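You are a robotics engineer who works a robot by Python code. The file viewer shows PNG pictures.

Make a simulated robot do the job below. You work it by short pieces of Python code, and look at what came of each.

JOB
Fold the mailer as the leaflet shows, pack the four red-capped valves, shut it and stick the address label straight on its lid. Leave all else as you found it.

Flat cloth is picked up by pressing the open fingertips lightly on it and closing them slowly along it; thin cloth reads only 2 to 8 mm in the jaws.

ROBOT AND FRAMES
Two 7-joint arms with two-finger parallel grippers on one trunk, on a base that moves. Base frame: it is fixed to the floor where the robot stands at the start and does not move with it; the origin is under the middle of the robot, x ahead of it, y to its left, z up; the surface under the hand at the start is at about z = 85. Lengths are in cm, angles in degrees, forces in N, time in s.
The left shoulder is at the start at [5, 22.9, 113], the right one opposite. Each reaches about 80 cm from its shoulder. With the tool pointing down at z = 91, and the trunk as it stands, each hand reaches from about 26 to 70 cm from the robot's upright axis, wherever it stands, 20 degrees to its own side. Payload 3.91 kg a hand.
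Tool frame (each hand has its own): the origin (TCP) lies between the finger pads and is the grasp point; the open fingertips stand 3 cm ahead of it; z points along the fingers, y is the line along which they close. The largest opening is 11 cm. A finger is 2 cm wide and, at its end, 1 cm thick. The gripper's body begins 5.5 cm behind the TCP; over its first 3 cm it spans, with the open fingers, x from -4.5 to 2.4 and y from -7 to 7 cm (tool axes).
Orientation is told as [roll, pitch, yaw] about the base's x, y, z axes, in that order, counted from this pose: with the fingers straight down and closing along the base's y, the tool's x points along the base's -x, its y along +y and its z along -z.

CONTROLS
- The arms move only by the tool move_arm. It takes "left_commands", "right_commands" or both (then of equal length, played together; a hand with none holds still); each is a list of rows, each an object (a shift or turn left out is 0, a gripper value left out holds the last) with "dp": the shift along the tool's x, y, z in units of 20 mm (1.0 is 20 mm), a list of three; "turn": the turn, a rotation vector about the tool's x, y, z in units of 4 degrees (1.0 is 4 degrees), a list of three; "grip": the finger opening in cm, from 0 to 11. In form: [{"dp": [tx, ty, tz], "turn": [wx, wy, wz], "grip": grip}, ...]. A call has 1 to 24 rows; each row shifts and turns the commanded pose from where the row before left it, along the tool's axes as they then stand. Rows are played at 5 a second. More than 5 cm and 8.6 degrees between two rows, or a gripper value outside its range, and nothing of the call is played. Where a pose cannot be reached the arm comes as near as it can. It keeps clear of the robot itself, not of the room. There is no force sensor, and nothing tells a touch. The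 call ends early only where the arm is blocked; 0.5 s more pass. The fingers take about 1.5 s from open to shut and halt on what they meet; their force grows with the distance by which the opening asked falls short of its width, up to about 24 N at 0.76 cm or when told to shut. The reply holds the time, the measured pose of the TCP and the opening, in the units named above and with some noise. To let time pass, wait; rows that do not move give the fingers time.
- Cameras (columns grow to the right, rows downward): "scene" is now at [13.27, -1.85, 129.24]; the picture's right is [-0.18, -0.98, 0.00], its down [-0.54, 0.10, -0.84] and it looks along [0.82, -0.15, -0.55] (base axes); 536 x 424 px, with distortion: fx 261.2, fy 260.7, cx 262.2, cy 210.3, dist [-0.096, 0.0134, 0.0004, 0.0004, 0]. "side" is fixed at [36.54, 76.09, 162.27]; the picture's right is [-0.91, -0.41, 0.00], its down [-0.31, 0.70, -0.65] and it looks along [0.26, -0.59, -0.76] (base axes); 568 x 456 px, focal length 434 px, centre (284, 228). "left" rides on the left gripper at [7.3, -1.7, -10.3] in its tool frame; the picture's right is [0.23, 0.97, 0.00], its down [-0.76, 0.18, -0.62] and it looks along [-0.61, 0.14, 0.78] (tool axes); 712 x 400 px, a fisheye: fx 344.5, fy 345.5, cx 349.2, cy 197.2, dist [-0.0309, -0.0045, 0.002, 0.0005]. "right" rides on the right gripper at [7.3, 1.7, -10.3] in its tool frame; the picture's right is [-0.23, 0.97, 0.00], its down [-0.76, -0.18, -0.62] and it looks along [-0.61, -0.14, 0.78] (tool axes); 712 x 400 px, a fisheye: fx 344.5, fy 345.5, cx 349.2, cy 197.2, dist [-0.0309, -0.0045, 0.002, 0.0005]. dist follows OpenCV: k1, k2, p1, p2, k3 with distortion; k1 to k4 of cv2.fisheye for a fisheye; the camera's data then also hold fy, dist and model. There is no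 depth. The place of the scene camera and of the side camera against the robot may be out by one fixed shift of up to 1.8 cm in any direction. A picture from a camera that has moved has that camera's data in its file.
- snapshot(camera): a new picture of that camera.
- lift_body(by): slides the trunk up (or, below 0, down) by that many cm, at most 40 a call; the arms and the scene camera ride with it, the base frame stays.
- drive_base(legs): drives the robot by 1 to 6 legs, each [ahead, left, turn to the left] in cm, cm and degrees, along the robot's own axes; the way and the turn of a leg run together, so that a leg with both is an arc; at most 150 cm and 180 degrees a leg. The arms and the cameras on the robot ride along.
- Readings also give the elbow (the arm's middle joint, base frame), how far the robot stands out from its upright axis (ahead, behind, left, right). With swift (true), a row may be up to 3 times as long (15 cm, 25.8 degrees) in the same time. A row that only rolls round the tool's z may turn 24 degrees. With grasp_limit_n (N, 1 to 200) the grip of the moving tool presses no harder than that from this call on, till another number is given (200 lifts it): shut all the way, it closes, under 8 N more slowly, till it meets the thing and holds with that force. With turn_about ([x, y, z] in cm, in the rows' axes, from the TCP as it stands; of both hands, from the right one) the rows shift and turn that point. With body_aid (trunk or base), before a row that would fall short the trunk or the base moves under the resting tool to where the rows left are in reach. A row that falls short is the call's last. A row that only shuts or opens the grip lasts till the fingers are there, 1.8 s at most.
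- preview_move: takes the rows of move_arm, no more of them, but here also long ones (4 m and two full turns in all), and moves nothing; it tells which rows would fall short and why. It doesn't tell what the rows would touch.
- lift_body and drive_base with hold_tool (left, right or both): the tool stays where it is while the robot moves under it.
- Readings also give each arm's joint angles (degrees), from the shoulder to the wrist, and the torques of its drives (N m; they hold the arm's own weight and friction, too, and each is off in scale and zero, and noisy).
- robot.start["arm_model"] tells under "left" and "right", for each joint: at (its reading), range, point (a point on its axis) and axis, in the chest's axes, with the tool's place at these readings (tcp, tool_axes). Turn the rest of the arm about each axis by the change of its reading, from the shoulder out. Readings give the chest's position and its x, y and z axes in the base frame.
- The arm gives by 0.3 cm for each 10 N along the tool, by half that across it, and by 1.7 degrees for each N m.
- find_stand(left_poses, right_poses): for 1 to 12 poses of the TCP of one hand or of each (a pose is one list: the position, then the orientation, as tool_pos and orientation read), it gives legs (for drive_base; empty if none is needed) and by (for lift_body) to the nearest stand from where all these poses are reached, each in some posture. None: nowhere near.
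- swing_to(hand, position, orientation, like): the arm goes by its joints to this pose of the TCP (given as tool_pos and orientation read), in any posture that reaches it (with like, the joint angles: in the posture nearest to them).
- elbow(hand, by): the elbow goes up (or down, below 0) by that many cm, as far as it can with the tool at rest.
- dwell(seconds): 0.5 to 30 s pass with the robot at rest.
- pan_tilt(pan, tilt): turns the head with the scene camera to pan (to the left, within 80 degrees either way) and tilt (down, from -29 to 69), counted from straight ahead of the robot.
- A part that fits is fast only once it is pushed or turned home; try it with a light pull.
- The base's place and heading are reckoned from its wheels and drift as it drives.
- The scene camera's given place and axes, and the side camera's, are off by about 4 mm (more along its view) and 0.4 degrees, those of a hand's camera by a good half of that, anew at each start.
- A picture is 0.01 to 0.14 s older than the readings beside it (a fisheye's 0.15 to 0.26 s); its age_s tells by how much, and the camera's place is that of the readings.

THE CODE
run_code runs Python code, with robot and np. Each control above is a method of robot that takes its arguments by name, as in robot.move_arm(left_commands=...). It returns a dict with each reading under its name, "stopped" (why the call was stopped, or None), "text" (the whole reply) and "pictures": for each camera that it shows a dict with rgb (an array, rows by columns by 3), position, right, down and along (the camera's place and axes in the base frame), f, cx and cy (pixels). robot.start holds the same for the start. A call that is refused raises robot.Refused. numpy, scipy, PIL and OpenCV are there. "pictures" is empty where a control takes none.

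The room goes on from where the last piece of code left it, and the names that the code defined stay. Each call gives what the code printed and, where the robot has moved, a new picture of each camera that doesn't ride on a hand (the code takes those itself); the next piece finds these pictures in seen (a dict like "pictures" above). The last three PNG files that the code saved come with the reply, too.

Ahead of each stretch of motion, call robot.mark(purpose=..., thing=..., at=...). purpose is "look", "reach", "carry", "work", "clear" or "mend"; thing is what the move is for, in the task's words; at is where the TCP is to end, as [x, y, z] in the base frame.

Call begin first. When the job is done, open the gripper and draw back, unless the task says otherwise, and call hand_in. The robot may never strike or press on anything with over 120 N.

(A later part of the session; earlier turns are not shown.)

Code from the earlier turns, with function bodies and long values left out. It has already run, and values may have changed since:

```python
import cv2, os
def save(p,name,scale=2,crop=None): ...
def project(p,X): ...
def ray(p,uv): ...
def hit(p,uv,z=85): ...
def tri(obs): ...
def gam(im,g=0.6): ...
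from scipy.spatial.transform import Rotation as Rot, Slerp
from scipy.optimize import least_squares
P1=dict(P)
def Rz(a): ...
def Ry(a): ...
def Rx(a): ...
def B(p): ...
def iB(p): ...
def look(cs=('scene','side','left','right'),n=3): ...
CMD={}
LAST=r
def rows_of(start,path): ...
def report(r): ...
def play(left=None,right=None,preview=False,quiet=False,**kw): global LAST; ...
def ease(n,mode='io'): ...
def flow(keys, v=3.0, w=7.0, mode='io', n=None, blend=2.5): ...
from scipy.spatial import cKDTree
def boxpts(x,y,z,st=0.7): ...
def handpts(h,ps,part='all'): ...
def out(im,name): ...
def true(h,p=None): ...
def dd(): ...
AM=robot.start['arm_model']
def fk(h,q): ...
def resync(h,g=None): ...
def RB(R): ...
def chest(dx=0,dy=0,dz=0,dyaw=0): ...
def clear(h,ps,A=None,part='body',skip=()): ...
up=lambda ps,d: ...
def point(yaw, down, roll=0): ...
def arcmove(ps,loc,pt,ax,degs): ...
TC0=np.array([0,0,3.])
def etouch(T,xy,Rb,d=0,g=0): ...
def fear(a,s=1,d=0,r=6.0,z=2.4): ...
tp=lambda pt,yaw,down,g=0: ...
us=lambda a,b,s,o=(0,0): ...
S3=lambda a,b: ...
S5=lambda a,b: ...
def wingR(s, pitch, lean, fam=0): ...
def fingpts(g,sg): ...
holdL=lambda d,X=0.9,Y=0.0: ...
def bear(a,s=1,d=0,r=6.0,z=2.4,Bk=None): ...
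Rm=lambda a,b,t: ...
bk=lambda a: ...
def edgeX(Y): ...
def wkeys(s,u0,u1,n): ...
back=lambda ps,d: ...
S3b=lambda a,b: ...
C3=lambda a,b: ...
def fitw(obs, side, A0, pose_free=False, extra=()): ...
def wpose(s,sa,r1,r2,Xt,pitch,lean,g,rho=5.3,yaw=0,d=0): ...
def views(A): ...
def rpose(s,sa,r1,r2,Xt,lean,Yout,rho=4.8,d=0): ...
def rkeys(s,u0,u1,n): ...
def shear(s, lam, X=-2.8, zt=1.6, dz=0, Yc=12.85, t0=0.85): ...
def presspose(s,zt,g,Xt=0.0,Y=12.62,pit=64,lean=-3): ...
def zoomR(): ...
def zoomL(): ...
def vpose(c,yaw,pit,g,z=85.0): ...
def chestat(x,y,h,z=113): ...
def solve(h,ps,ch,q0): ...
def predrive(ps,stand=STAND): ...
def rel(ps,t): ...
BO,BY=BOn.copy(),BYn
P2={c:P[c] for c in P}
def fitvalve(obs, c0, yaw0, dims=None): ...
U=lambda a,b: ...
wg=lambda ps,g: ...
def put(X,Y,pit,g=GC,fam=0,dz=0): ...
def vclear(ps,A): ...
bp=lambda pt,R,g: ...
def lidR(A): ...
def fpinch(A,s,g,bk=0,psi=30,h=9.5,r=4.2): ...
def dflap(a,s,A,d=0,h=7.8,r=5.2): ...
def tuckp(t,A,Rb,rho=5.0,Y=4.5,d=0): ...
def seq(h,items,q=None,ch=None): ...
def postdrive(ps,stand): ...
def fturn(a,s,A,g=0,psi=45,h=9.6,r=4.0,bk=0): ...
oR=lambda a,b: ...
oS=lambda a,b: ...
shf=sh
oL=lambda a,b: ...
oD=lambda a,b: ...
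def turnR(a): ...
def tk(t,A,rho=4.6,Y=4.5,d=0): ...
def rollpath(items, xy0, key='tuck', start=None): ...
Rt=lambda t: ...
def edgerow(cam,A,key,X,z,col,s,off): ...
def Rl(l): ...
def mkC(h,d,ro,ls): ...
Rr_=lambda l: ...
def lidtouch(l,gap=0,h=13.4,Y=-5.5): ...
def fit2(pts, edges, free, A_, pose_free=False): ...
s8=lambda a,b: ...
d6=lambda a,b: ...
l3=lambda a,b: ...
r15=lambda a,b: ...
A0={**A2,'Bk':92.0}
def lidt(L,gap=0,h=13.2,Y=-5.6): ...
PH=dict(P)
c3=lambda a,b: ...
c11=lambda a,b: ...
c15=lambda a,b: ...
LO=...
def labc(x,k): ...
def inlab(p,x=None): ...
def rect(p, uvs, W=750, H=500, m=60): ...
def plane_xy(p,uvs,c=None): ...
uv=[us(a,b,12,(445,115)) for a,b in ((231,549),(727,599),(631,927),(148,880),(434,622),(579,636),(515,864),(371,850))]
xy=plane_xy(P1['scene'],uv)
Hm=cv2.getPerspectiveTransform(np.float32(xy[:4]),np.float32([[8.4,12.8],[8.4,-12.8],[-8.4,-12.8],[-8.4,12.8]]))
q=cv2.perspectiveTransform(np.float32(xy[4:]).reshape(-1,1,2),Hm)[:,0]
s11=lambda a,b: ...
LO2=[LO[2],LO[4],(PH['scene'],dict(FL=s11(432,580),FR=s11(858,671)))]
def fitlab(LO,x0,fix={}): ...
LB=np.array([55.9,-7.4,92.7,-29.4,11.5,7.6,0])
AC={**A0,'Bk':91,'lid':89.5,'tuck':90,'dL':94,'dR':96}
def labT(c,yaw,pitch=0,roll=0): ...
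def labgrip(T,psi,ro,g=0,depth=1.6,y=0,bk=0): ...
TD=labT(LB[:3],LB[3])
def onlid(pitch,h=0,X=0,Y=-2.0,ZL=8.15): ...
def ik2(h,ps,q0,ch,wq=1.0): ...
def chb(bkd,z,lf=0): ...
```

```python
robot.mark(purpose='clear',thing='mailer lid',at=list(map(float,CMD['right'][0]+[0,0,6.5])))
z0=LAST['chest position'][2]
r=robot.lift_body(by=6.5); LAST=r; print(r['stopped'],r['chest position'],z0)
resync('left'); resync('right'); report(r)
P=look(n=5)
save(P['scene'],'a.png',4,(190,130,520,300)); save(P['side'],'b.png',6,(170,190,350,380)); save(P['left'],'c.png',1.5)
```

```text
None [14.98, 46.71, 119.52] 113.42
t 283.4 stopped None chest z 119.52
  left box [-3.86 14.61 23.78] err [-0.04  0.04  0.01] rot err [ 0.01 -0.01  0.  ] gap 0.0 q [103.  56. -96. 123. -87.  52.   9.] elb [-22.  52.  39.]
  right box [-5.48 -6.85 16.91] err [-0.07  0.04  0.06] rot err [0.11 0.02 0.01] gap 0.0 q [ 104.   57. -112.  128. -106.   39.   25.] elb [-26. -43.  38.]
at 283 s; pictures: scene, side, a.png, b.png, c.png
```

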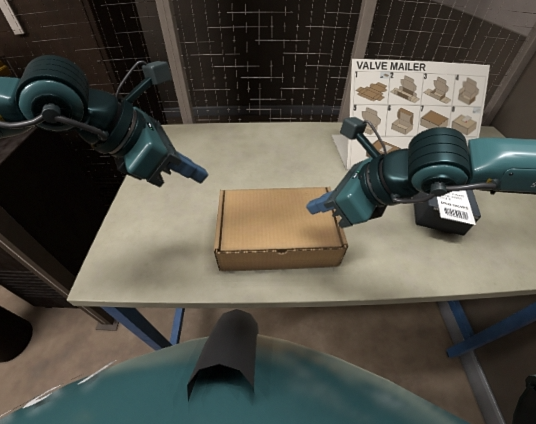

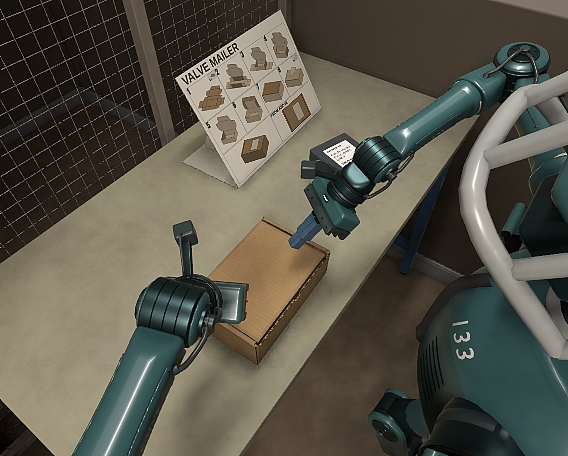

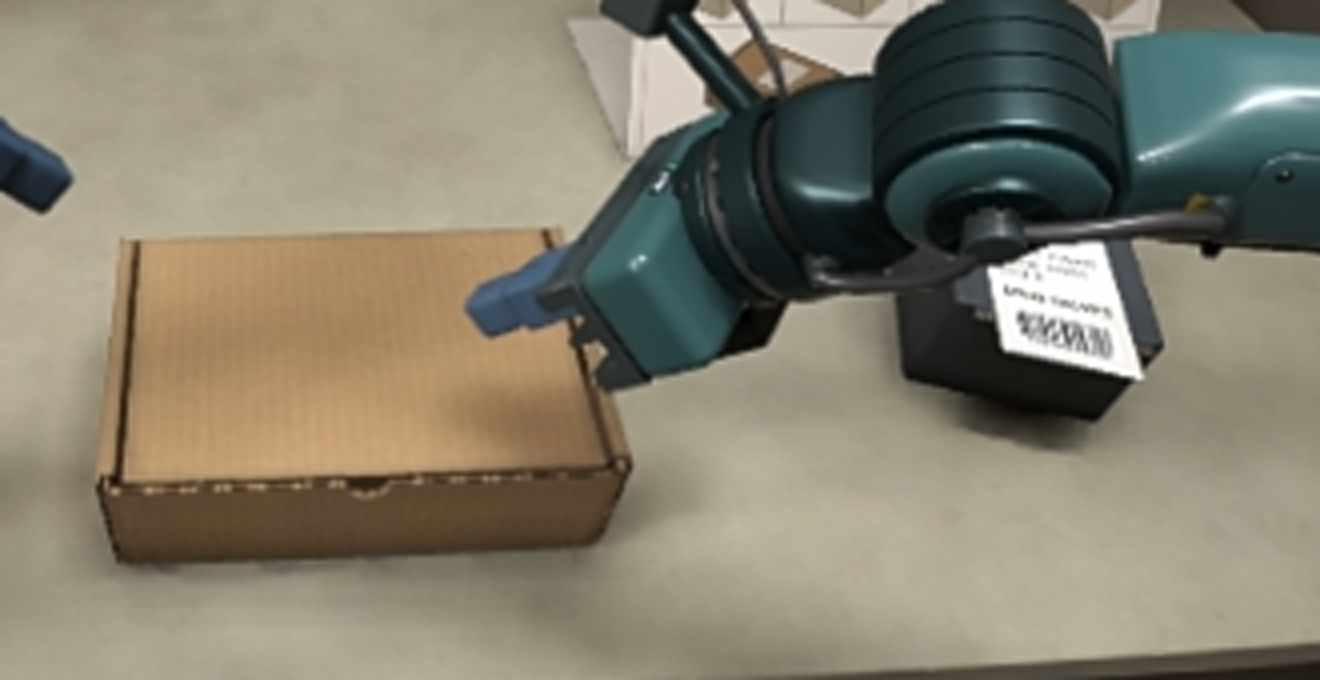

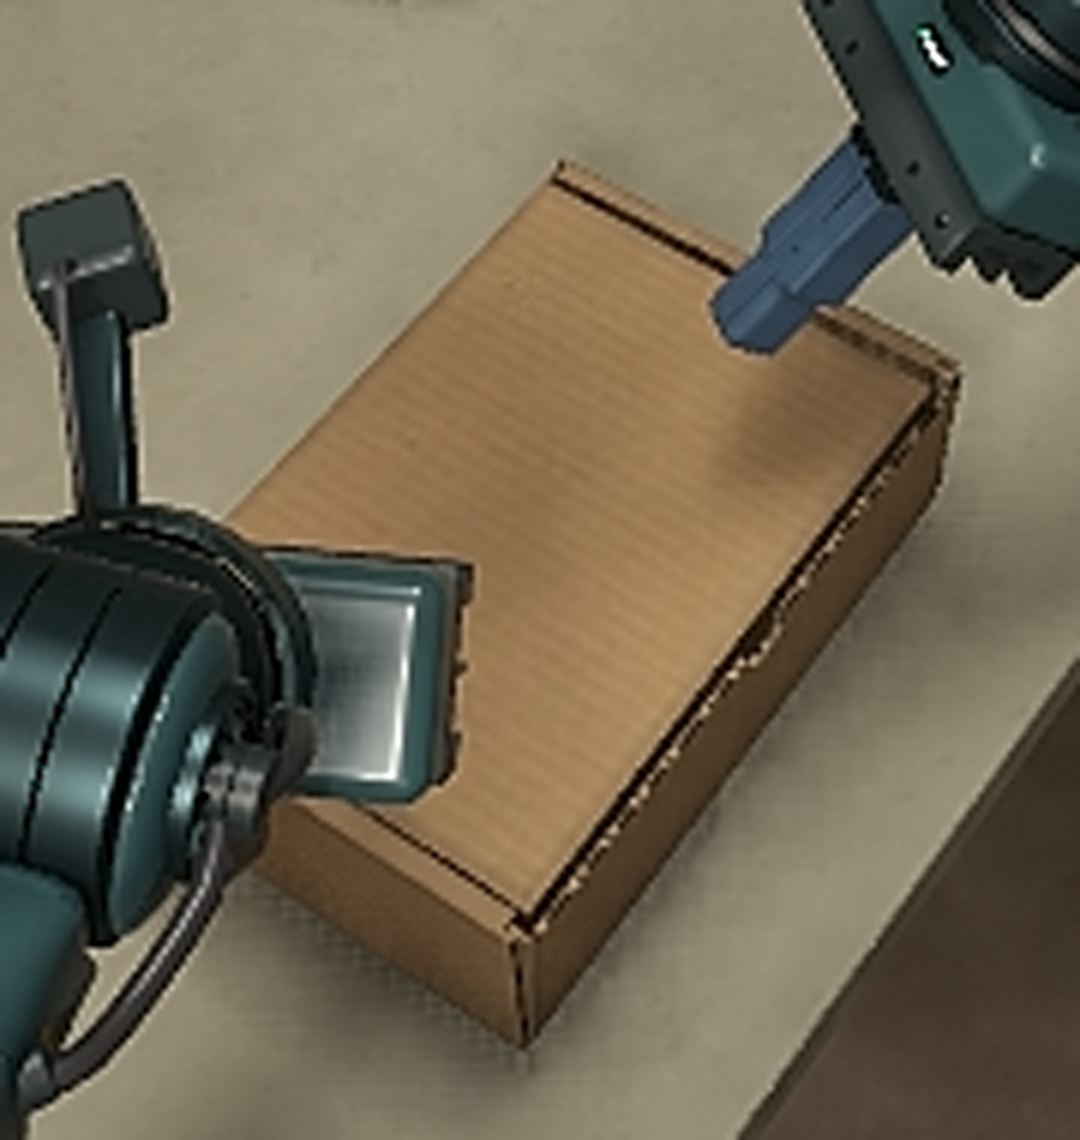

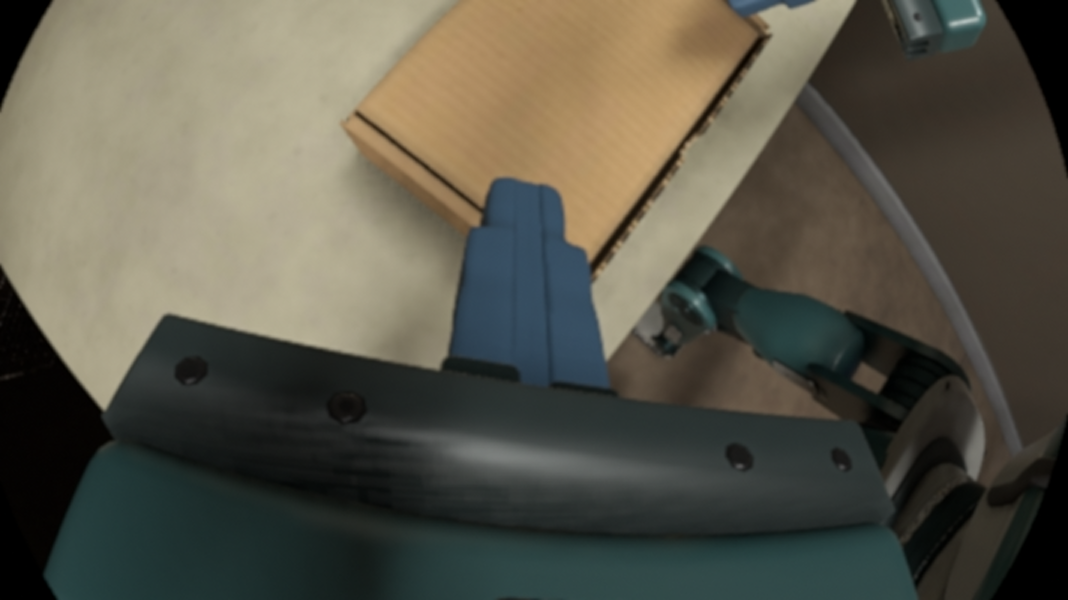

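```python
PS3=dict(P)
s4=lambda a,b:us(a,b,4,(190,130))
LB=fitlab(LO2+[(PS3['scene'],dict(FL=s4(1001,349),FR=s4(1144,381)))],LB,{6:0,4:11.5,5:7.6})
TD=labT(LB[:3],LB[3]); PSI=28
DISP=boxpts((-2.6,8.6),(-6.0,6.0),(85-LB[2],0),.7)@Rz(LB[3]).T+LB[:3]; LABP=boxpts((-5.75,5.75),(-3.8,3.8),(0,0.01),.4)@Rz(LB[3]).T+LB[:3]
tD=cKDTree(iB(np.vstack([DISP,LABP])))
def dclear(ps,part='all'): return round(float(tD.query(handpts('right',ps,part))[0].min()),1)
ch=chest(); q0=np.array(LAST['right_joint angles'])
preG=up(labgrip(TD,PSI,90,3.6,bk=5.5),0.4)
qa,e,el,m=ik2('right',preG,[52,90,-102,108,-94,-50,81],ch); print(qa.round(0),e,el.round(0),m)
def fkp(q,g=0):
    p,R,ax,pp=fk('right',q); return (ch[0]+ch[1]@p,ch[1]@R,g)
print((fkp(q0)[0]-CMD['right'][0]).round(2))
for t in np.linspace(0,1,9):
    q=q0+(qa-q0)*t; ps=fkp(q); print(t,iB(ps[0]).round(1),clear('right',ps,AC,'all'),dclear(ps),(ps[1][:,2]@Rz(BY)).round(2))
```

```text
[ 55.85  -7.2   93.05 -28.98  11.5    7.6    0.  ] [-0.2 -0.1 -0.5  0.  -0.  -0.5  0.2 -0.7  1.3 -3.  -0.5  0.2  0.7  0.2  0.2  0.3  0.4  0.3  0.2  0.2]
[ 32.  93. -92. 107. -94. -59.  79.] 0.0004890590878350791 [-44. -48.  34.] 36.74669851619666
[-0.09  0.13  0.23]
0.0 [-5.5 -6.8 17.1] lid 6.2 tab 14.1 21.8 [ 0.39  0.51 -0.77]
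0.125 [-4.8 -6.9 15.6] lid 4.7 tab 12.6 19.2 [ 0.4   0.65 -0.65]
0.25 [-3.8 -8.5 14.2] lid 3.5 tab 10.8 16.8 [ 0.46  0.72 -0.52]
0.375 [ -2.9 -11.6  12.7] lid 2.3 tab 8.0 12.7 [ 0.56  0.73 -0.39]
0.5 [ -2.5 -16.   11.1] r1R 1.6 tab 5.6 7.3 [ 0.68  0.67 -0.29]
0.625 [ -2.9 -21.5   9.5] r1R 6.3 tab 3.7 3.4 [ 0.8   0.57 -0.2 ]
0.75 [ -4.4 -27.8   8.3] r1R 12.8 tab 2.4 3.9 [ 0.89  0.43 -0.13]
0.875 [ -6.9 -34.2   7.8] sR 19.5 tab 2.0 1.8 [ 0.96  0.29 -0.07]
1.0 [-10.3 -40.4   8.5] sR 25.5 tab 2.5 2.8 [ 0.99  0.15 -0.  ]
at 283 s; pictures: none, as the robot has not moved
```

```python
def sweep(n,e1=1.8,e2=0.85,e6=0.9,qa=qa):
    o=[]; d0=CMD['right'][0]-fkp(q0)[0]
    for t in ease(n,'io'):
        s=np.array([t**e1,t**e2,t**e1,t**1.5,t,t**e6,t]); q=q0+(qa-q0)*s; ps=fkp(q,3.6*min(1,t*1.3))
        o.append((ps[0]+d0*(1-t),ps[1],ps[2]))
    return o
for kw in (dict(),dict(e1=1.5,e2=0.8,e6=1.0),dict(e1=2.2,e2=1,e6=1.0)):
    pth=sweep(20,**kw); print(kw)
    for ps in pth[1::2]: print('  ',iB(ps[0]).round(1),clear('right',ps,AC,'all'),dclear(ps))
    print(max(np.linalg.norm(w['dp'])*2 for w in rows_of(CMD['right'],pth)),max(np.linalg.norm(w['turn'])*4 for w in rows_of(CMD['right'],pth)))
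gr=labgrip(TD,PSI,90); put=labgrip(onlid(9),PSI,90)
tail=[gr,up(back(gr,2),6),up(put,5),put,back(put,3.5)]
play(right=sweep(18)+tail,preview=True)
```

```text
{}
   [-4.8 -6.8 18. ] lid 7.2 tab 15.1 21.5
   [-3.7 -7.2 19.9] lid 9.1 tab 17.1 20.6
   [-2.2 -8.7 21.5] r1R 10.1 tab 17.2 18.8
   [ -0.9 -11.6  21.9] sR 9.5 tab 15.9 16.7
   [ -0.  -15.8  20.9] sR 9.4 tab 14.0 12.9
   [ -0.1 -21.1  18.7] sR 10.5 tab 11.5 8.3
   [ -1.7 -27.2  15.4] sR 13.7 tab 8.2 4.0
   [ -4.9 -33.6  11.8] sR 18.8 tab 5.1 1.5
   [ -8.4 -38.3   9.4] sR 23.3 tab 3.2 1.7
   [-10.3 -40.4   8.5] sR 25.5 tab 2.5 3.1
4.1084545816886715 9.126284965897637
{'e1': 1.5, 'e2': 0.8, 'e6': 1.0}
   [-4.9 -7.4 17.5] lid 6.7 tab 14.6 20.9
   [-4.  -8.1 18.4] lid 7.5 tab 15.5 19.6
   [-2.8 -9.6 18.8] lid 8.0 tab 15.1 17.6
   [ -1.8 -12.3  18.5] r2R 7.6 tab 13.2 15.2
   [ -1.1 -16.3  17.2] sR 6.7 tab 11.0 10.9
   [ -1.4 -21.4  15.2] sR 8.4 tab 8.6 7.0
   [ -2.8 -27.3  12.7] r1R 13.1 tab 6.2 4.2
   [ -5.7 -33.6  10.3] sR 18.9 tab 4.1 1.3
   [ -8.7 -38.3   8.9] sR 23.4 tab 2.8 2.2
   [-10.3 -40.4   8.5] sR 25.5 tab 2.5 3.1
3.7368116307137935 9.07625868640125
{'e1': 2.2, 'e2': 1, 'e6': 1.0}
   [-5.  -6.7 17.7] lid 6.9 tab 14.8 21.6
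   [-3.9 -6.8 19.6] lid 8.8 tab 16.7 21.2
   [-2.2 -7.9 21.7] sR 10.5 tab 17.9 19.8
   [ -0.6 -10.5  22.8] sR 10.2 tab 17.2 17.9
   [  0.6 -14.4  22.5] sR 10.0 tab 15.7 14.8
   [  0.9 -19.8  20.6] r1R 10.7 tab 13.3 9.9
   [ -0.4 -26.1  17.2] r1R 13.4 tab 9.7 4.9
   [ -3.9 -33.   12.9] sR 18.2 tab 5.9 2.0
   [ -8.  -38.1   9.7] sR 23.0 tab 3.5 1.4
   [-10.3 -40.4   8.5] sR 25.5 tab 2.5 3.1
4.582768884399612 8.634283947495161
every row is in reach
at 283 s; pictures: scene, side
```

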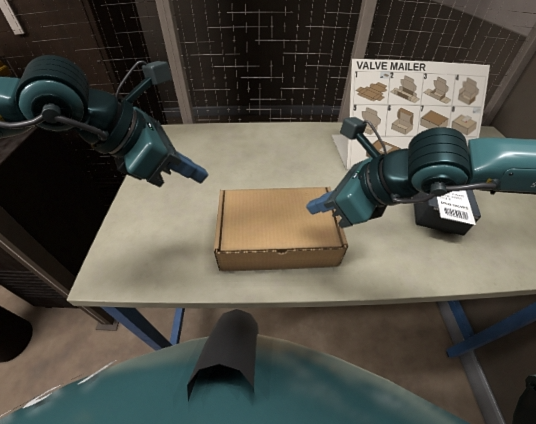

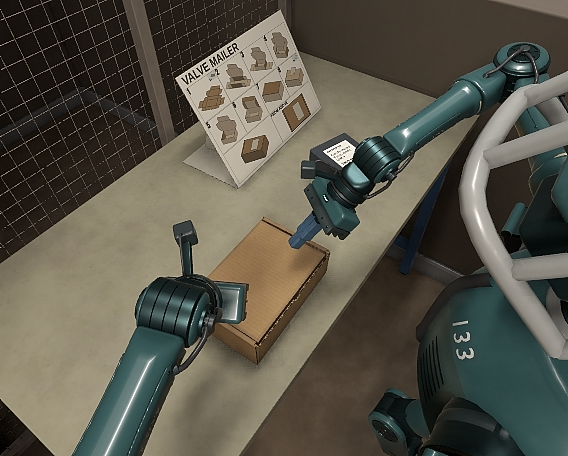

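```python
def sweep2(n):
    pth=sweep(n,e1=1.5,e2=0.8,e6=1.0); t=ease(n,'io')
    return [shf(p_,[-6.0*np.sin(np.pi*s**1.25),0,0]) for p_,s in zip(pth,t)]
pth=sweep2(22)
for ps in pth[1::2]: print('  ',iB(ps[0]).round(1),clear('right',ps,AC,'all'),dclear(ps))
print(max(np.linalg.norm(w['dp'])*2 for w in rows_of(CMD['right'],pth)),max(np.linalg.norm(w['turn'])*4 for w in rows_of(CMD['right'],pth)))
pv=play(right=sweep2(18)+tail,preview=True); pv2=play(right=pth,preview=True)
ok='every row' in pv['text'] and 'every row' in pv2['text'] and min(dclear(p_) for p_ in pth)>2.4
print(ok)
if ok:
    robot.mark(purpose='reach',thing='address label',at=list(map(float,gr[0])))
    r=play(right=pth); dd()
    P=look(n=5)
    save(P['right'],'a.png',1.5); save(P['side'],'b.png',5,(280,110,480,290)); save(P['scene'],'c.png',5,(380,150,536,320))
```

```text
[-5.2 -7.4 17.4] lid 6.6 tab 14.5 21.1
   [-5.4 -7.9 18.2] lid 7.4 tab 15.3 20.3
   [-5.9 -9.1 18.8] lid 8.0 tab 15.6 19.3
   [ -6.4 -11.2  18.7] lid 7.9 tab 13.9 18.1
   [ -6.8 -14.4  17.9] sR 7.0 tab 12.0 15.1
   [ -7.1 -18.5  16.4] r1R 7.0 tab 9.9 11.9
   [ -7.4 -23.5  14.3] sR 9.8 tab 7.7 9.2
   [ -8. -29.  12.] r1R 14.7 tab 5.6 6.6
   [ -8.9 -34.7   9.9] sR 20.4 tab 3.8 3.4
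   [ -9.8 -38.6   8.8] sR 23.9 tab 2.8 3.1
   [-10.3 -40.4   8.5] sR 25.5 tab 2.5 3.1
3.0998597629957874 8.206857632376131
every row is in reach
every row is in reach
True
t 288.9 stopped None chest z 119.64
  left box [-3.89 14.54 23.91] err [-0.08 -0.04  0.14] rot err [ 0.05 -0.08  0.06] gap 0.0 q [103.  56. -96. 123. -87.  52.   9.] elb [-22.  52.  39.]
  right box [-10.49 -40.24   8.3 ] err [-0.21  0.21 -0.15] rot err [0.07 0.21 0.08] gap 3.65 q [ -52.   58.   18.  108. -131.  -28.   97.] elb [-55. -43.  24.]
left defl [ 0.01 -0.12  0.05] [ 0.01 -0.09  0.09] tq [9.51, -0.94, 6.01, -1.43, -0.14, -0.69, -0.07]
right defl [-0.09  0.13 -0.28] [-0.18  0.34  0.01] tq [1.87, 6.29, 4.91, 3.13, 0.08, -0.82, -0.18]
at 289 s; pictures: scene, side, a.png, b.png, c.png
```

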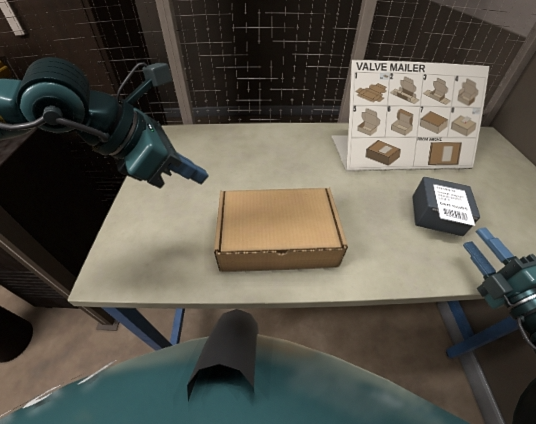

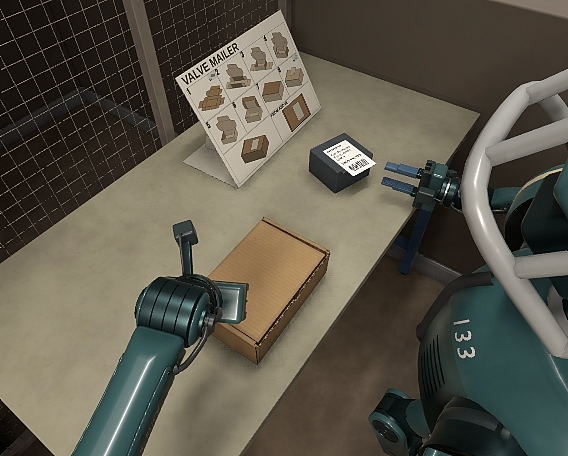

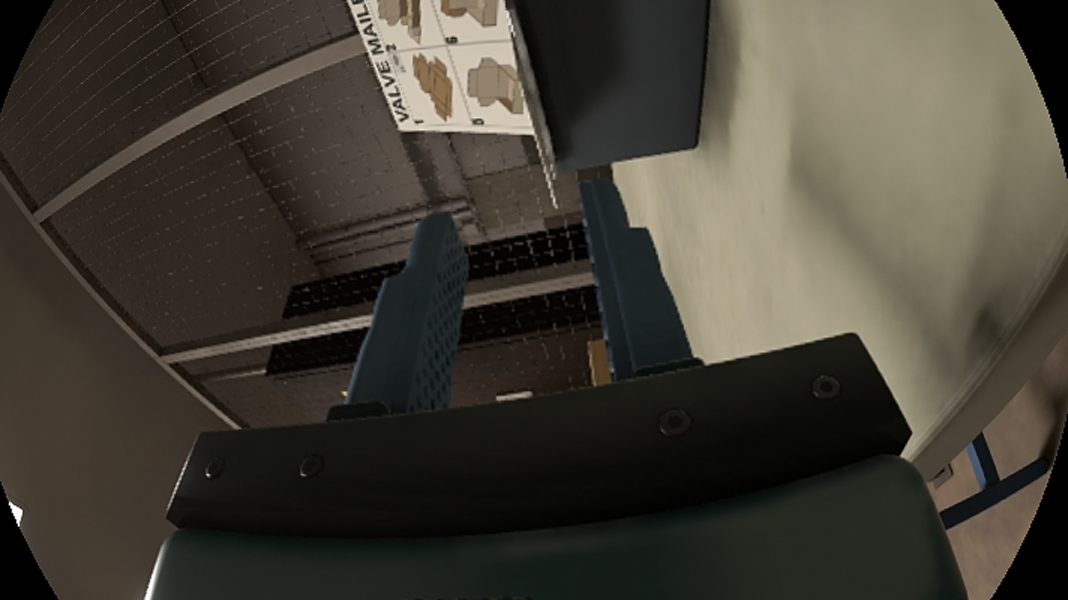

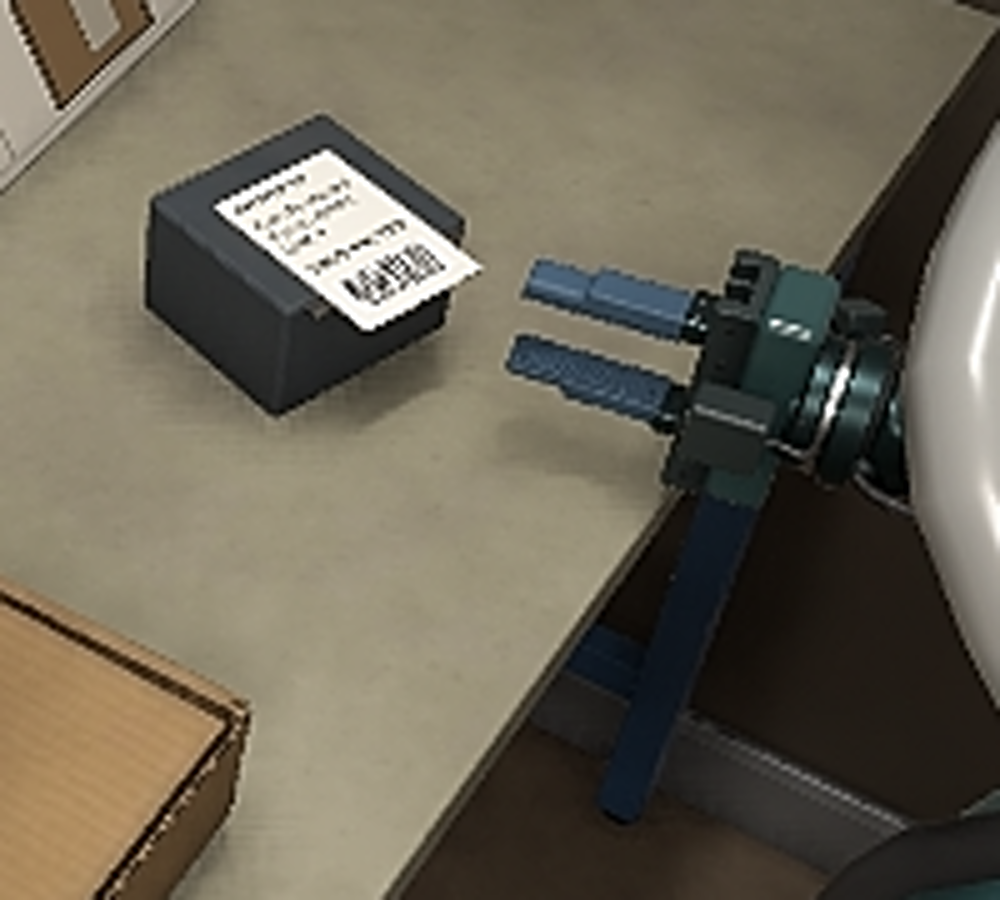

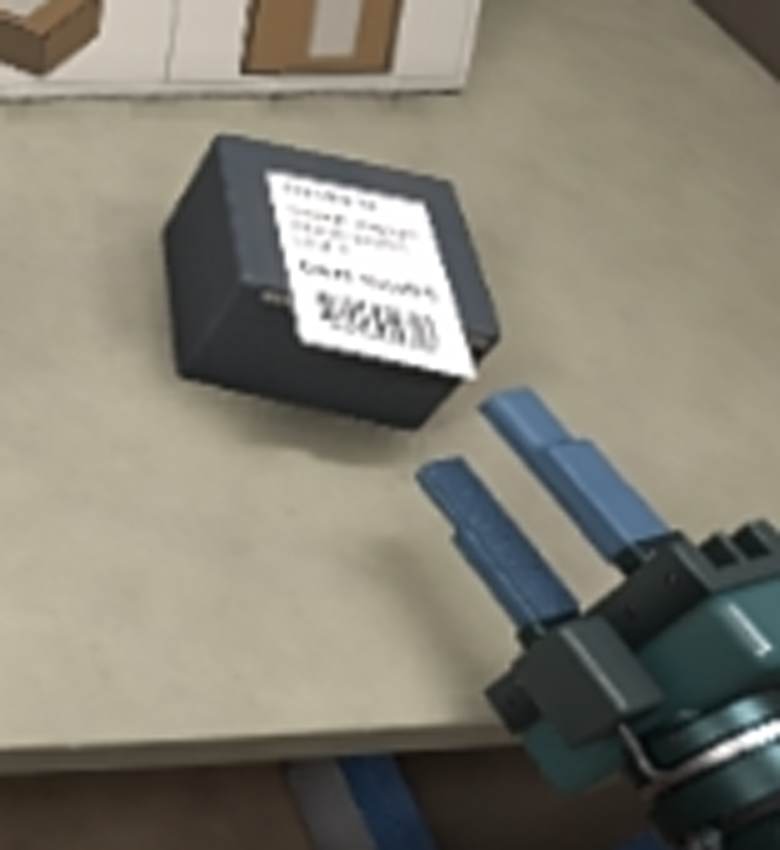

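```python
PG=dict(P)
out(gam(cv2.resize(P['right']['rgb'][0:160,300:490],None,fx=6,fy=6,interpolation=cv2.INTER_CUBIC),0.5),'a.png')
save(P['scene'],'b.png',10,(405,170,505,270)); save(P['side'],'c.png',9,(300,125,420,205))
```

```text
at 289 s; pictures: a.png, b.png, c.png
```

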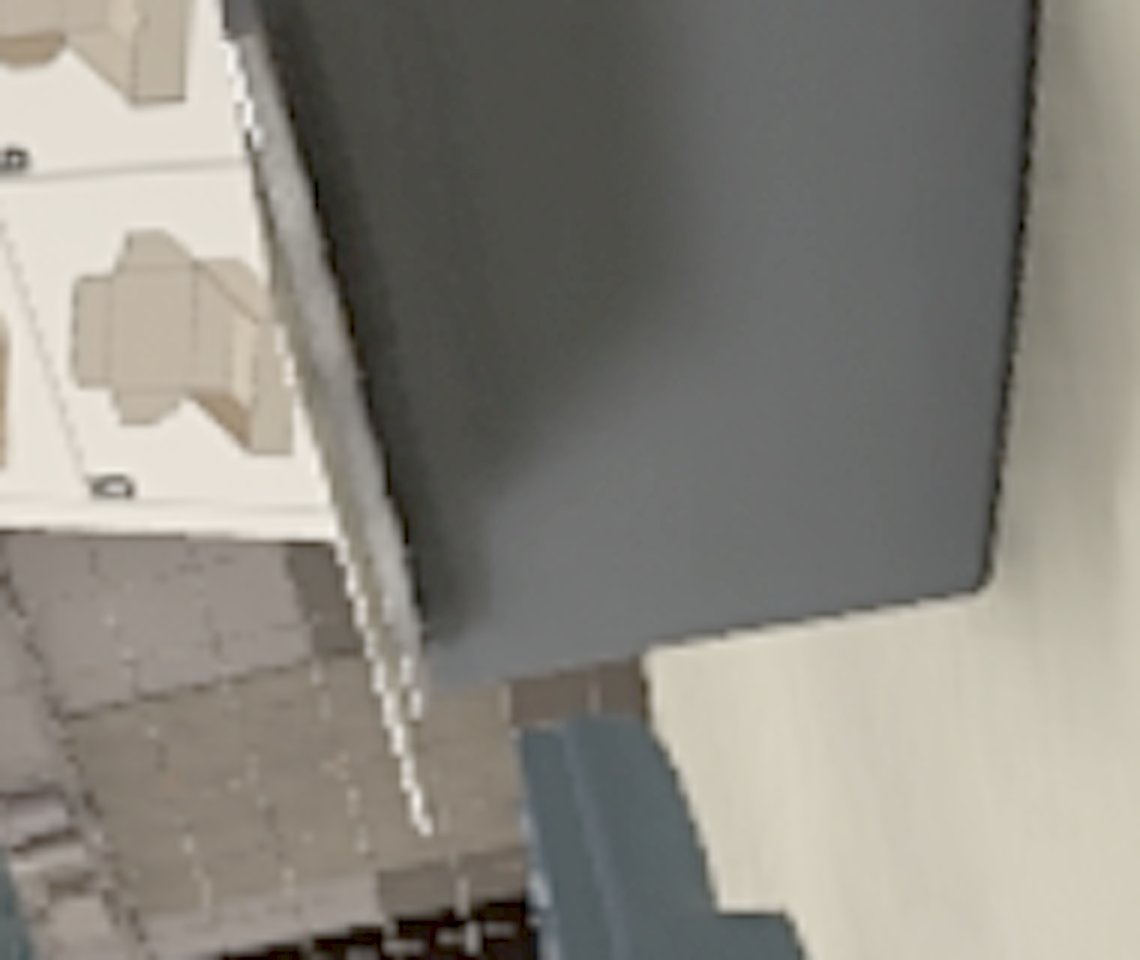

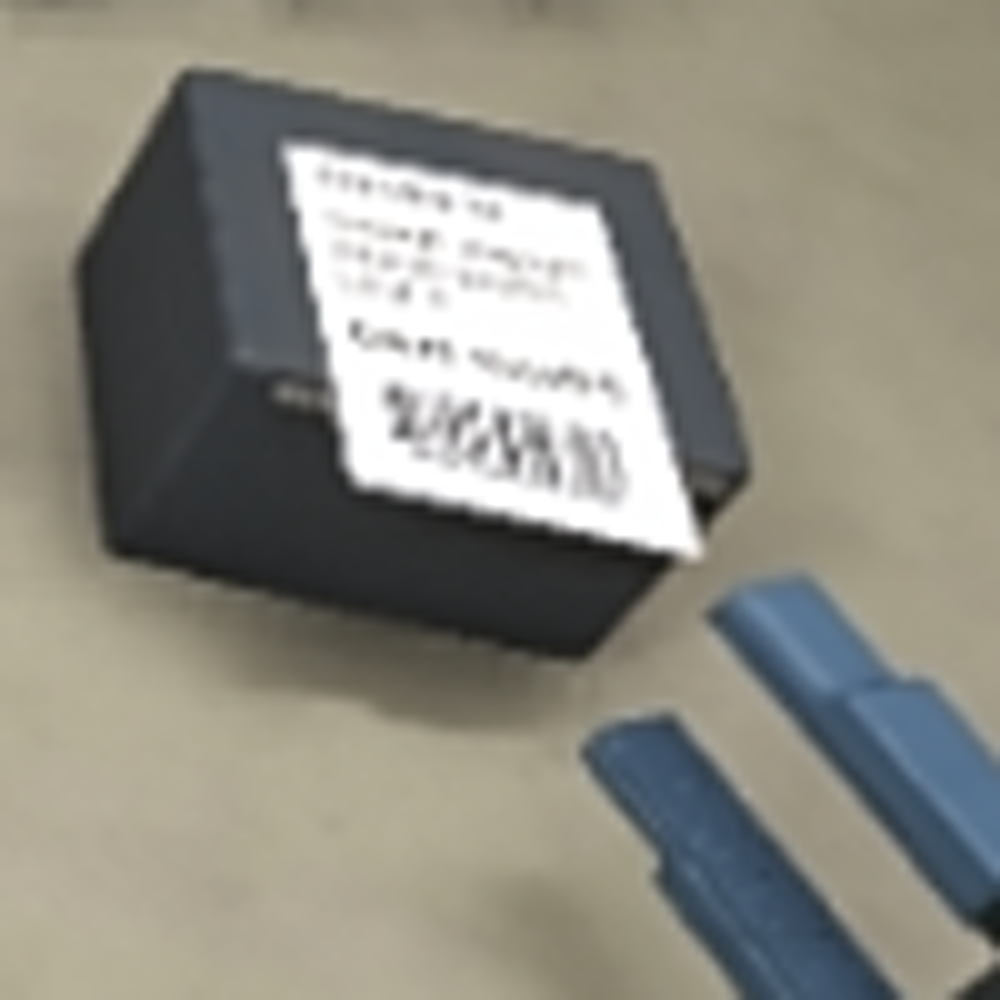

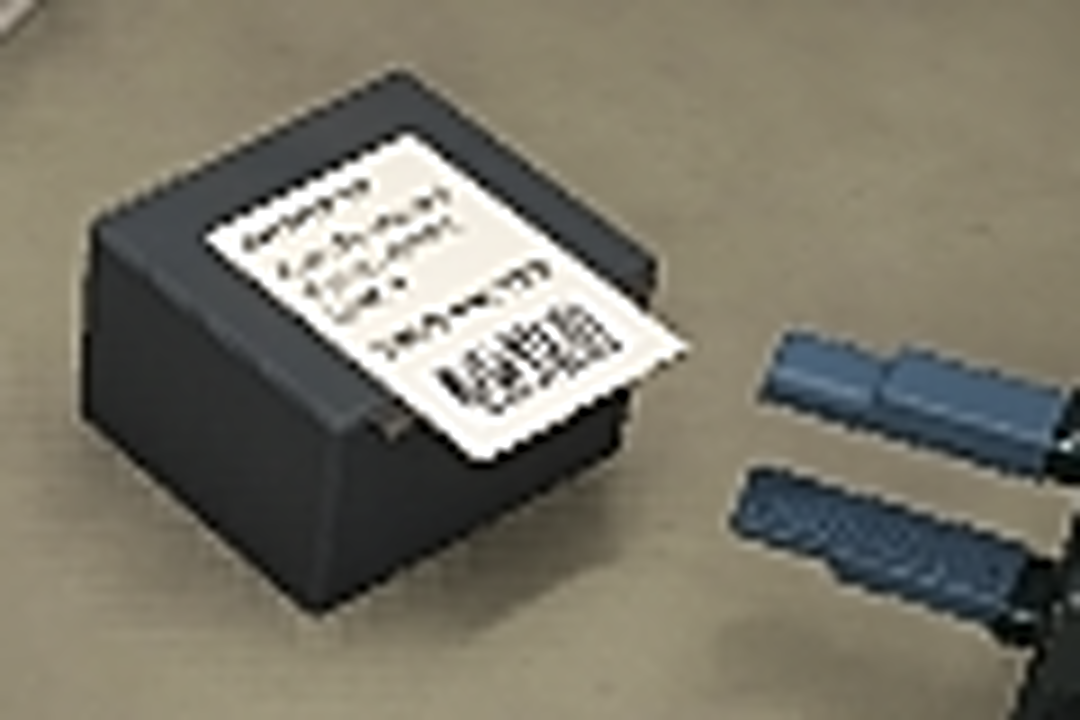

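```python
s10=lambda a,b:np.array(us(a,b,10,(405,170))); d9=lambda a,b:np.array(us(a,b,9,(300,125))); r6=lambda a,b:np.array(us(a,b,6,(300,0)))
tr=true('right'); g=tr[2]; W=lambda l:tr[0]+tr[1]@np.array(l,float); print(tr[0],tr[1].round(2))
eS=np.array([project(P['scene'],W(l))-uv for l,uv in (((-1,-g/2,3),s10(707,613)),((-1,g/2,3),s10(582,753)),((1,g/2,3),s10(672,708)))]); 
eD=np.array([project(P['side'],W(l))-uv for l,uv in (((-1,-g/2,3),d9(757,402)),((-1,g/2,3),d9(730,523)),((1,g/2,3),d9(752,466)))]); print(eS.round(1),eD.round(1))
print('right cam finger',project(P['right'],W((1,g/2,3)))-r6(517,732))
oS_,oD_=eS.mean(0),eD.mean(0)
LO3=[(P['scene'],dict(BL=s10(280,144)+oS_,BR=s10(600,209)+oS_,FR=s10(704,562)+oS_,FL=s10(352,484)+oS_)),(P['side'],dict(BL=d9(203,236)+oD_,BR=d9(408,131)+oD_,FR=d9(690,348)+oD_,FL=d9(481,465)+oD_)),(P['right'],dict(FL=r6(429,835)))]
LBa=fitlab(LO3,LB,{6:0}); LBb=fitlab(LO3,LB)
for x in (LBa,LBb): print([((project(P['right'],labc(x,k))-[300,0]+.5)*6).round(0) for k in ('FL','FR')])
# height of the front edge from the hand camera alone
for uv in ((429,835),(385,690),(345,560),(290,365),(250,140)):
    d=ray(P['right'],r6(*uv))[0]; n=Rz(LBa[3])[:,0]; t=((labc(LBa,'FL')-P['right']['position'])@n)/(d@n); print(uv,inlab(P['right']['position']+t*d,LBa).round(2),(P['right']['position']+t*d)[2].round(2))
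print('bar',inlab(tri([(P['right'],r6(418,716)),(P['scene'],s10(272,397)+oS_),(P['side'],d9(392,440)+oD_)])[0],LBa).round(2))
print('disp bottom FL',tri([(P['right'],r6(990,590)),(P['scene'],s10(108,553)+oS_),(P['side'],d9(317,616)+oD_)]))
```

```text
[43.65 -4.9  93.17] [[-0.02 -0.01  1.  ]
 [-1.   -0.   -0.02]
 [ 0.   -1.   -0.01]]
[[-1.5  1. ]
 [ 1.1 -2.3]
 [-0.4  0.5]] [[-1.2 -0.4]
 [-0.7 -2.4]
 [-0.7 -1.2]]
right cam finger [-2.36 -4.56]
[ 56.32  -7.92  92.45 -29.32  11.79   7.81   0.  ] [ 0.4 -0.1  0.2  0.2  0.3  0.7 -0.3  0.3 -0.8  0.7 -0.5  0.7  0.1  0.6 -0.2  0.6 -0.9 -0.3]
[ 56.21  -7.72  92.66 -27.88  11.28   7.83  -2.39] [ 0.4 -0.3  0.4 -0.4  0.2  0.2 -0.3  0.5 -0.2  0.8 -0.2  0.4 -0.3  0.3 -0.1  0.7 -0.4 -0.2]
[array([424., 834.]), array([273., 326.])]
[array([427., 834.]), array([273., 309.])]
(429, 835) [-5.9   3.96 -0.05] 92.4
(385, 690) [-5.9   1.2  -0.03] 92.43
(345, 560) [-5.9  -0.86 -0.01] 92.44
(290, 365) [-5.9  -3.43 -0.04] 92.41
(250, 140) [-5.9  -5.82 -0.25] 92.2
bar [-3.49  5.1  -0.07]
disp bottom FL (array([57.1 , -1.69, 85.07]), [array([-3.4, -1.9]), array([0.2, 0.6]), array([-0.3,  0.8])])
at 289 s; pictures: none, as the robot has not moved
```

```python
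LB=np.array([56.3,-7.9,92.43,-29.3,11.7,7.7,0]); TD=labT(LB[:3],LB[3])
DISP=boxpts((-3.4,8.0),(-6.0,6.0),(85-LB[2],0),.7)@Rz(LB[3]).T+LB[:3]
DEP=1.45
gr=labgrip(TD,PSI,90,0,DEP); put=labgrip(onlid(9),PSI,90,0,DEP)
off=true('right')[0]-CMD['right'][0]; Roff=true('right')[1]@CMD['right'][1].T
grC=(gr[0]-off,Roff.T@gr[1],0)
pA=flow([CMD['right'],wg(back(grC,3.2),3.0),wg(grC,1.8)],v=1.3,w=5,n=7)
carry=flow([grC,up(back(grC,1.8),1.2),up(back(grC,2),6),up(put,6),put],v=3.5,n=13)
pv=play(right=pA+carry+[back(put,2),back(put,4)],preview=True)
if 'every row' in pv['text']:
    r=play(right=pA); dd()
    P=look(n=5); print(true('right')[0]-gr[0])
    out(gam(cv2.resize(P['right']['rgb'][20:260,270:490],None,fx=4,fy=4,interpolation=cv2.INTER_CUBIC),0.5),'a.png')
    save(P['scene'],'b.png',10,(405,170,505,270)); save(P['side'],'c.png',9,(300,125,420,205))
```

```text
every row is in reach
t 291.0 stopped None chest z 119.6
  left box [-3.87 14.54 23.92] err [-0.06 -0.04  0.15] rot err [ 0.05 -0.08  0.06] gap 0.0 q [103.  56. -96. 123. -87.  52.   9.] elb [-22.  52.  38.]
  right box [ -4.52 -40.15   7.75] err [-0.1   0.1   0.04] rot err [-0.08  0.35  0.01] gap 1.8 q [ -32.   60.    4.  100. -130.  -23.   96.] elb [-50. -44.  21.]
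left defl [ 0.02 -0.13  0.06] [ 0.02 -0.1   0.09] tq [9.36, -0.52, 5.39, -1.13, -0.11, -0.73, -0.07]
right defl [-0.07  0.07 -0.12] [-0.21  0.41  0.1 ] tq [3.12, 7.7, 5.29, 3.64, 0.02, -0.81, -0.17]
[ 0.01 -0.07  0.16]
at 291 s; pictures: scene, side, a.png, b.png, c.png
```

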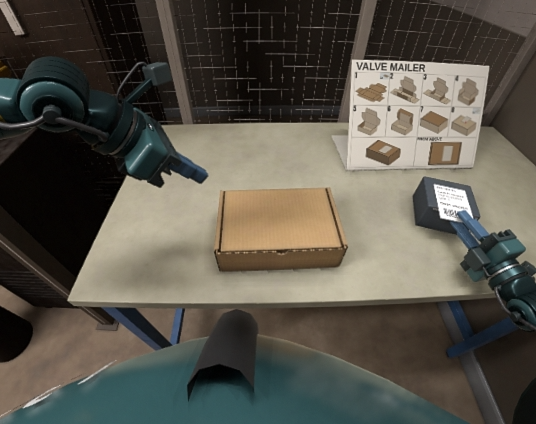

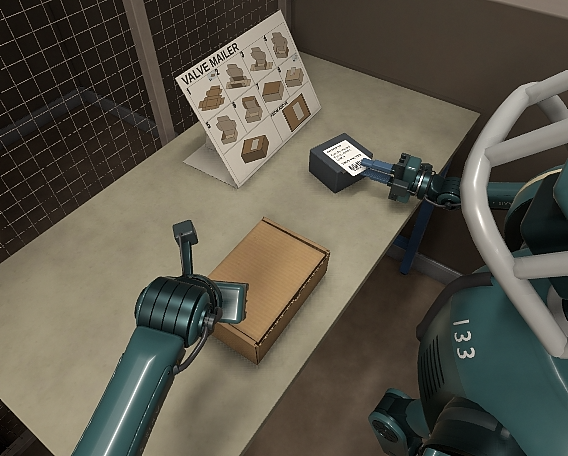

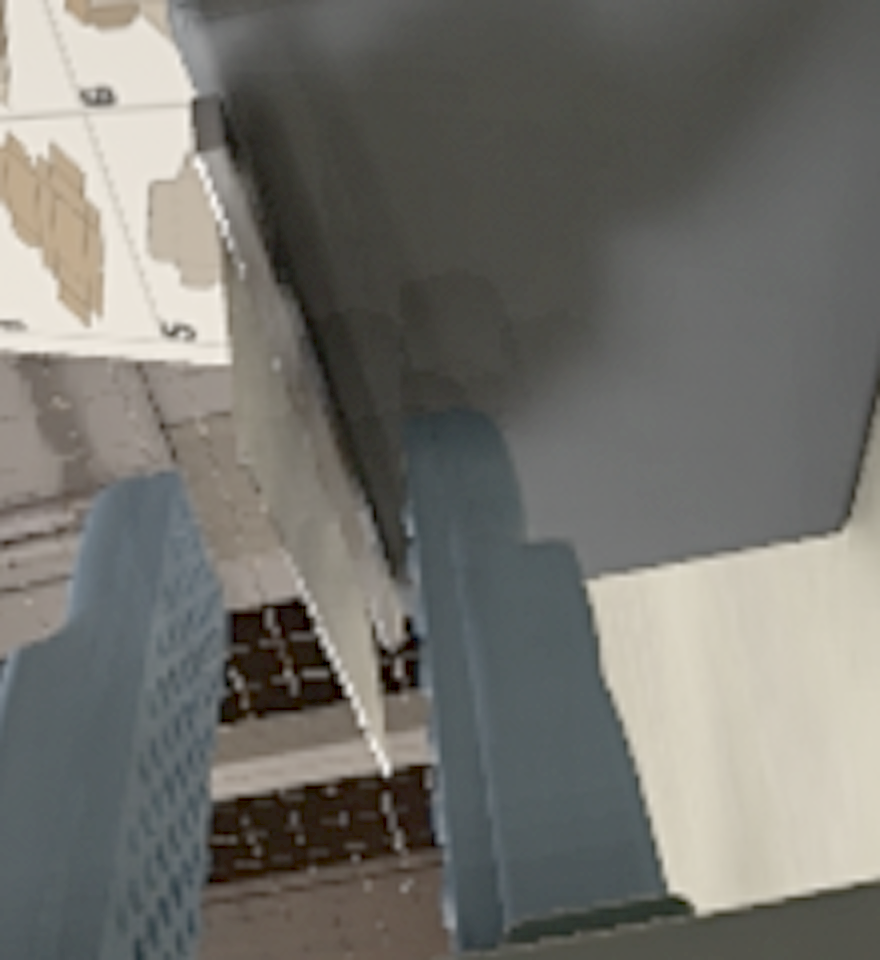

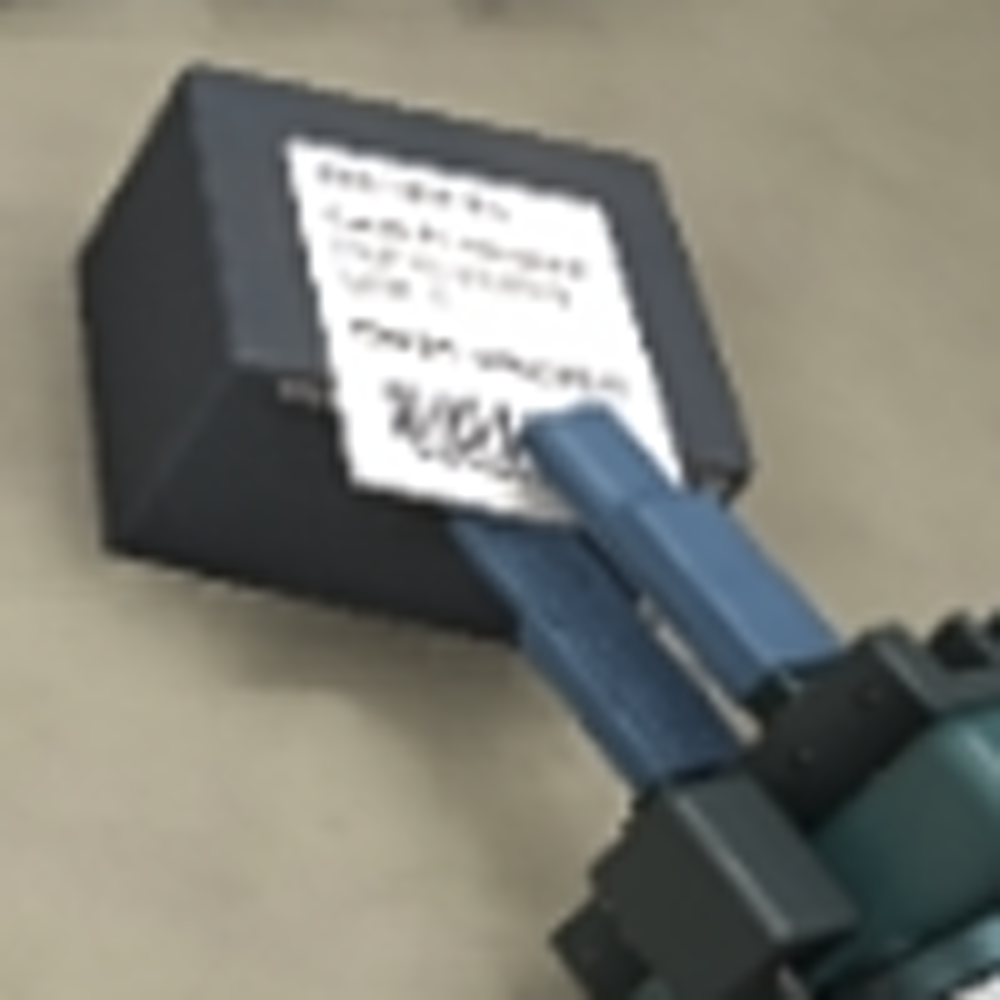

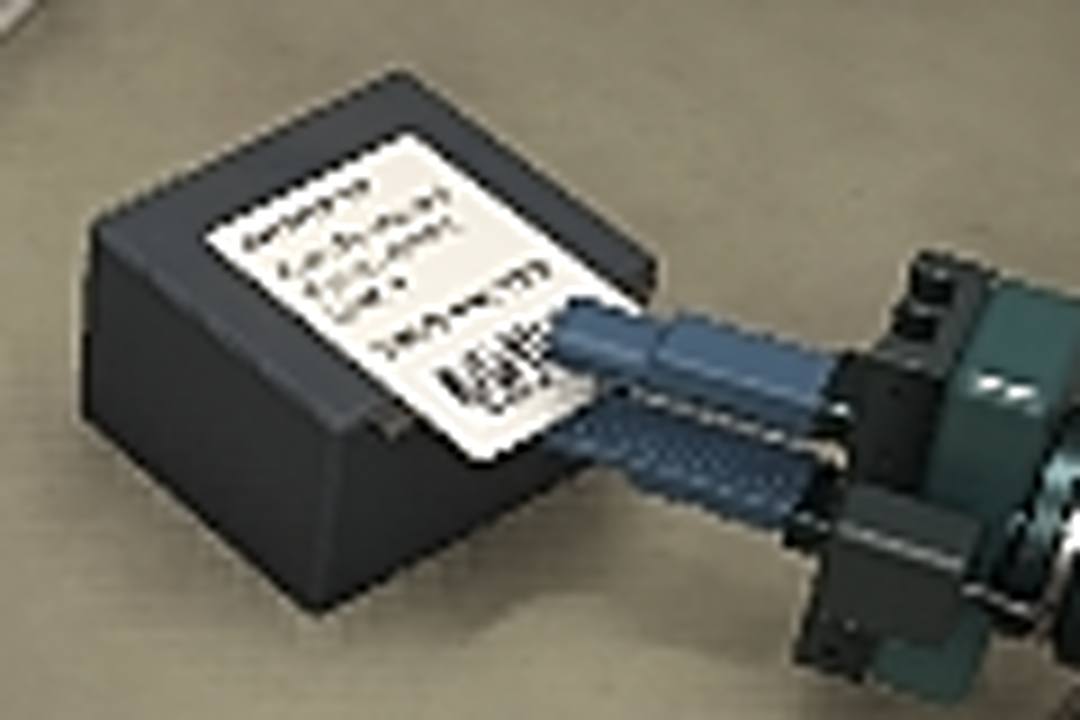

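```python
r4=lambda a,b:np.array(us(a,b,4,(270,20)))
tr=true('right'); ys=[]
for uv in ((388,775),(300,575),(243,272)):
    d=ray(P['right'],r4(*uv))[0]; n=Rz(LB[3])[:,0]; t=((labc(LB,'FL')-P['right']['position'])@n)/(d@n); X_=P['right']['position']+t*d; print(inlab(X_).round(2),((X_-tr[0])@tr[1]).round(2)); ys.append(((X_-tr[0])@tr[1])[1])
for nm,uv in (('upper',(176,472)),('lower',(408,422))):
    d=ray(P['right'],r4(*uv))[0]@tr[1]; c=(P['right']['position']-tr[0])@tr[1]; t=(3-c[2])/d[2]; print(nm,(c+t*d).round(2)); t=(1-c[0])/d[0]; print('   ',(c+t*d).round(2))
```

```text
[-5.85  4.9   0.3 ] [-5.07 -0.15  4.02]
[-5.85 -1.07  0.23] [ 0.19 -0.07  1.21]
[-5.85 -5.61 -0.36] [ 4.2   0.53 -0.93]
upper [ 0.72 -1.38  3.  ]
    [ 1.   -1.24  2.45]
lower [0.73 1.25 3.  ]
    [1.   1.28 2.46]
at 291 s; pictures: none, as the robot has not moved
```

```python
rr=robot.snapshot(camera='right'); print(rr['t'] if 't' in rr else None, rr['right_finger_gap'], {k:v for k,v in rr['pictures']['right'].items() if k in('age_s',)})
P=look(n=4)
out(gam(cv2.resize(P['right']['rgb'][20:260,270:490],None,fx=4,fy=4,interpolation=cv2.INTER_CUBIC),0.5),'a.png')
```

```text
Traceback (most recent call last):
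  File "code187", line 1, in <module>
    rr=robot.snapshot(camera='right'); print(rr['t'] if 't' in rr else None, rr['right_finger_gap'], {k:v for k,v in rr['pictures']['right'].items() if k in('age_s',)})
                                                                             ~~^^^^^^^^^^^^^^^^^^^^
KeyError: 'right_finger_gap'
at 291 s; pictures: none, as the robot has not moved
```

```python
print(rr['text'], {k:v for k,v in rr['pictures']['right'].items() if k in('age_s',)})
P=look(n=4)
out(gam(cv2.resize(P['right']['rgb'][20:260,270:490],None,fx=4,fy=4,interpolation=cv2.INTER_CUBIC),0.5),'a.png')
```

```text
taken {'age_s': 0.23}
at 291 s; pictures: a.png
```

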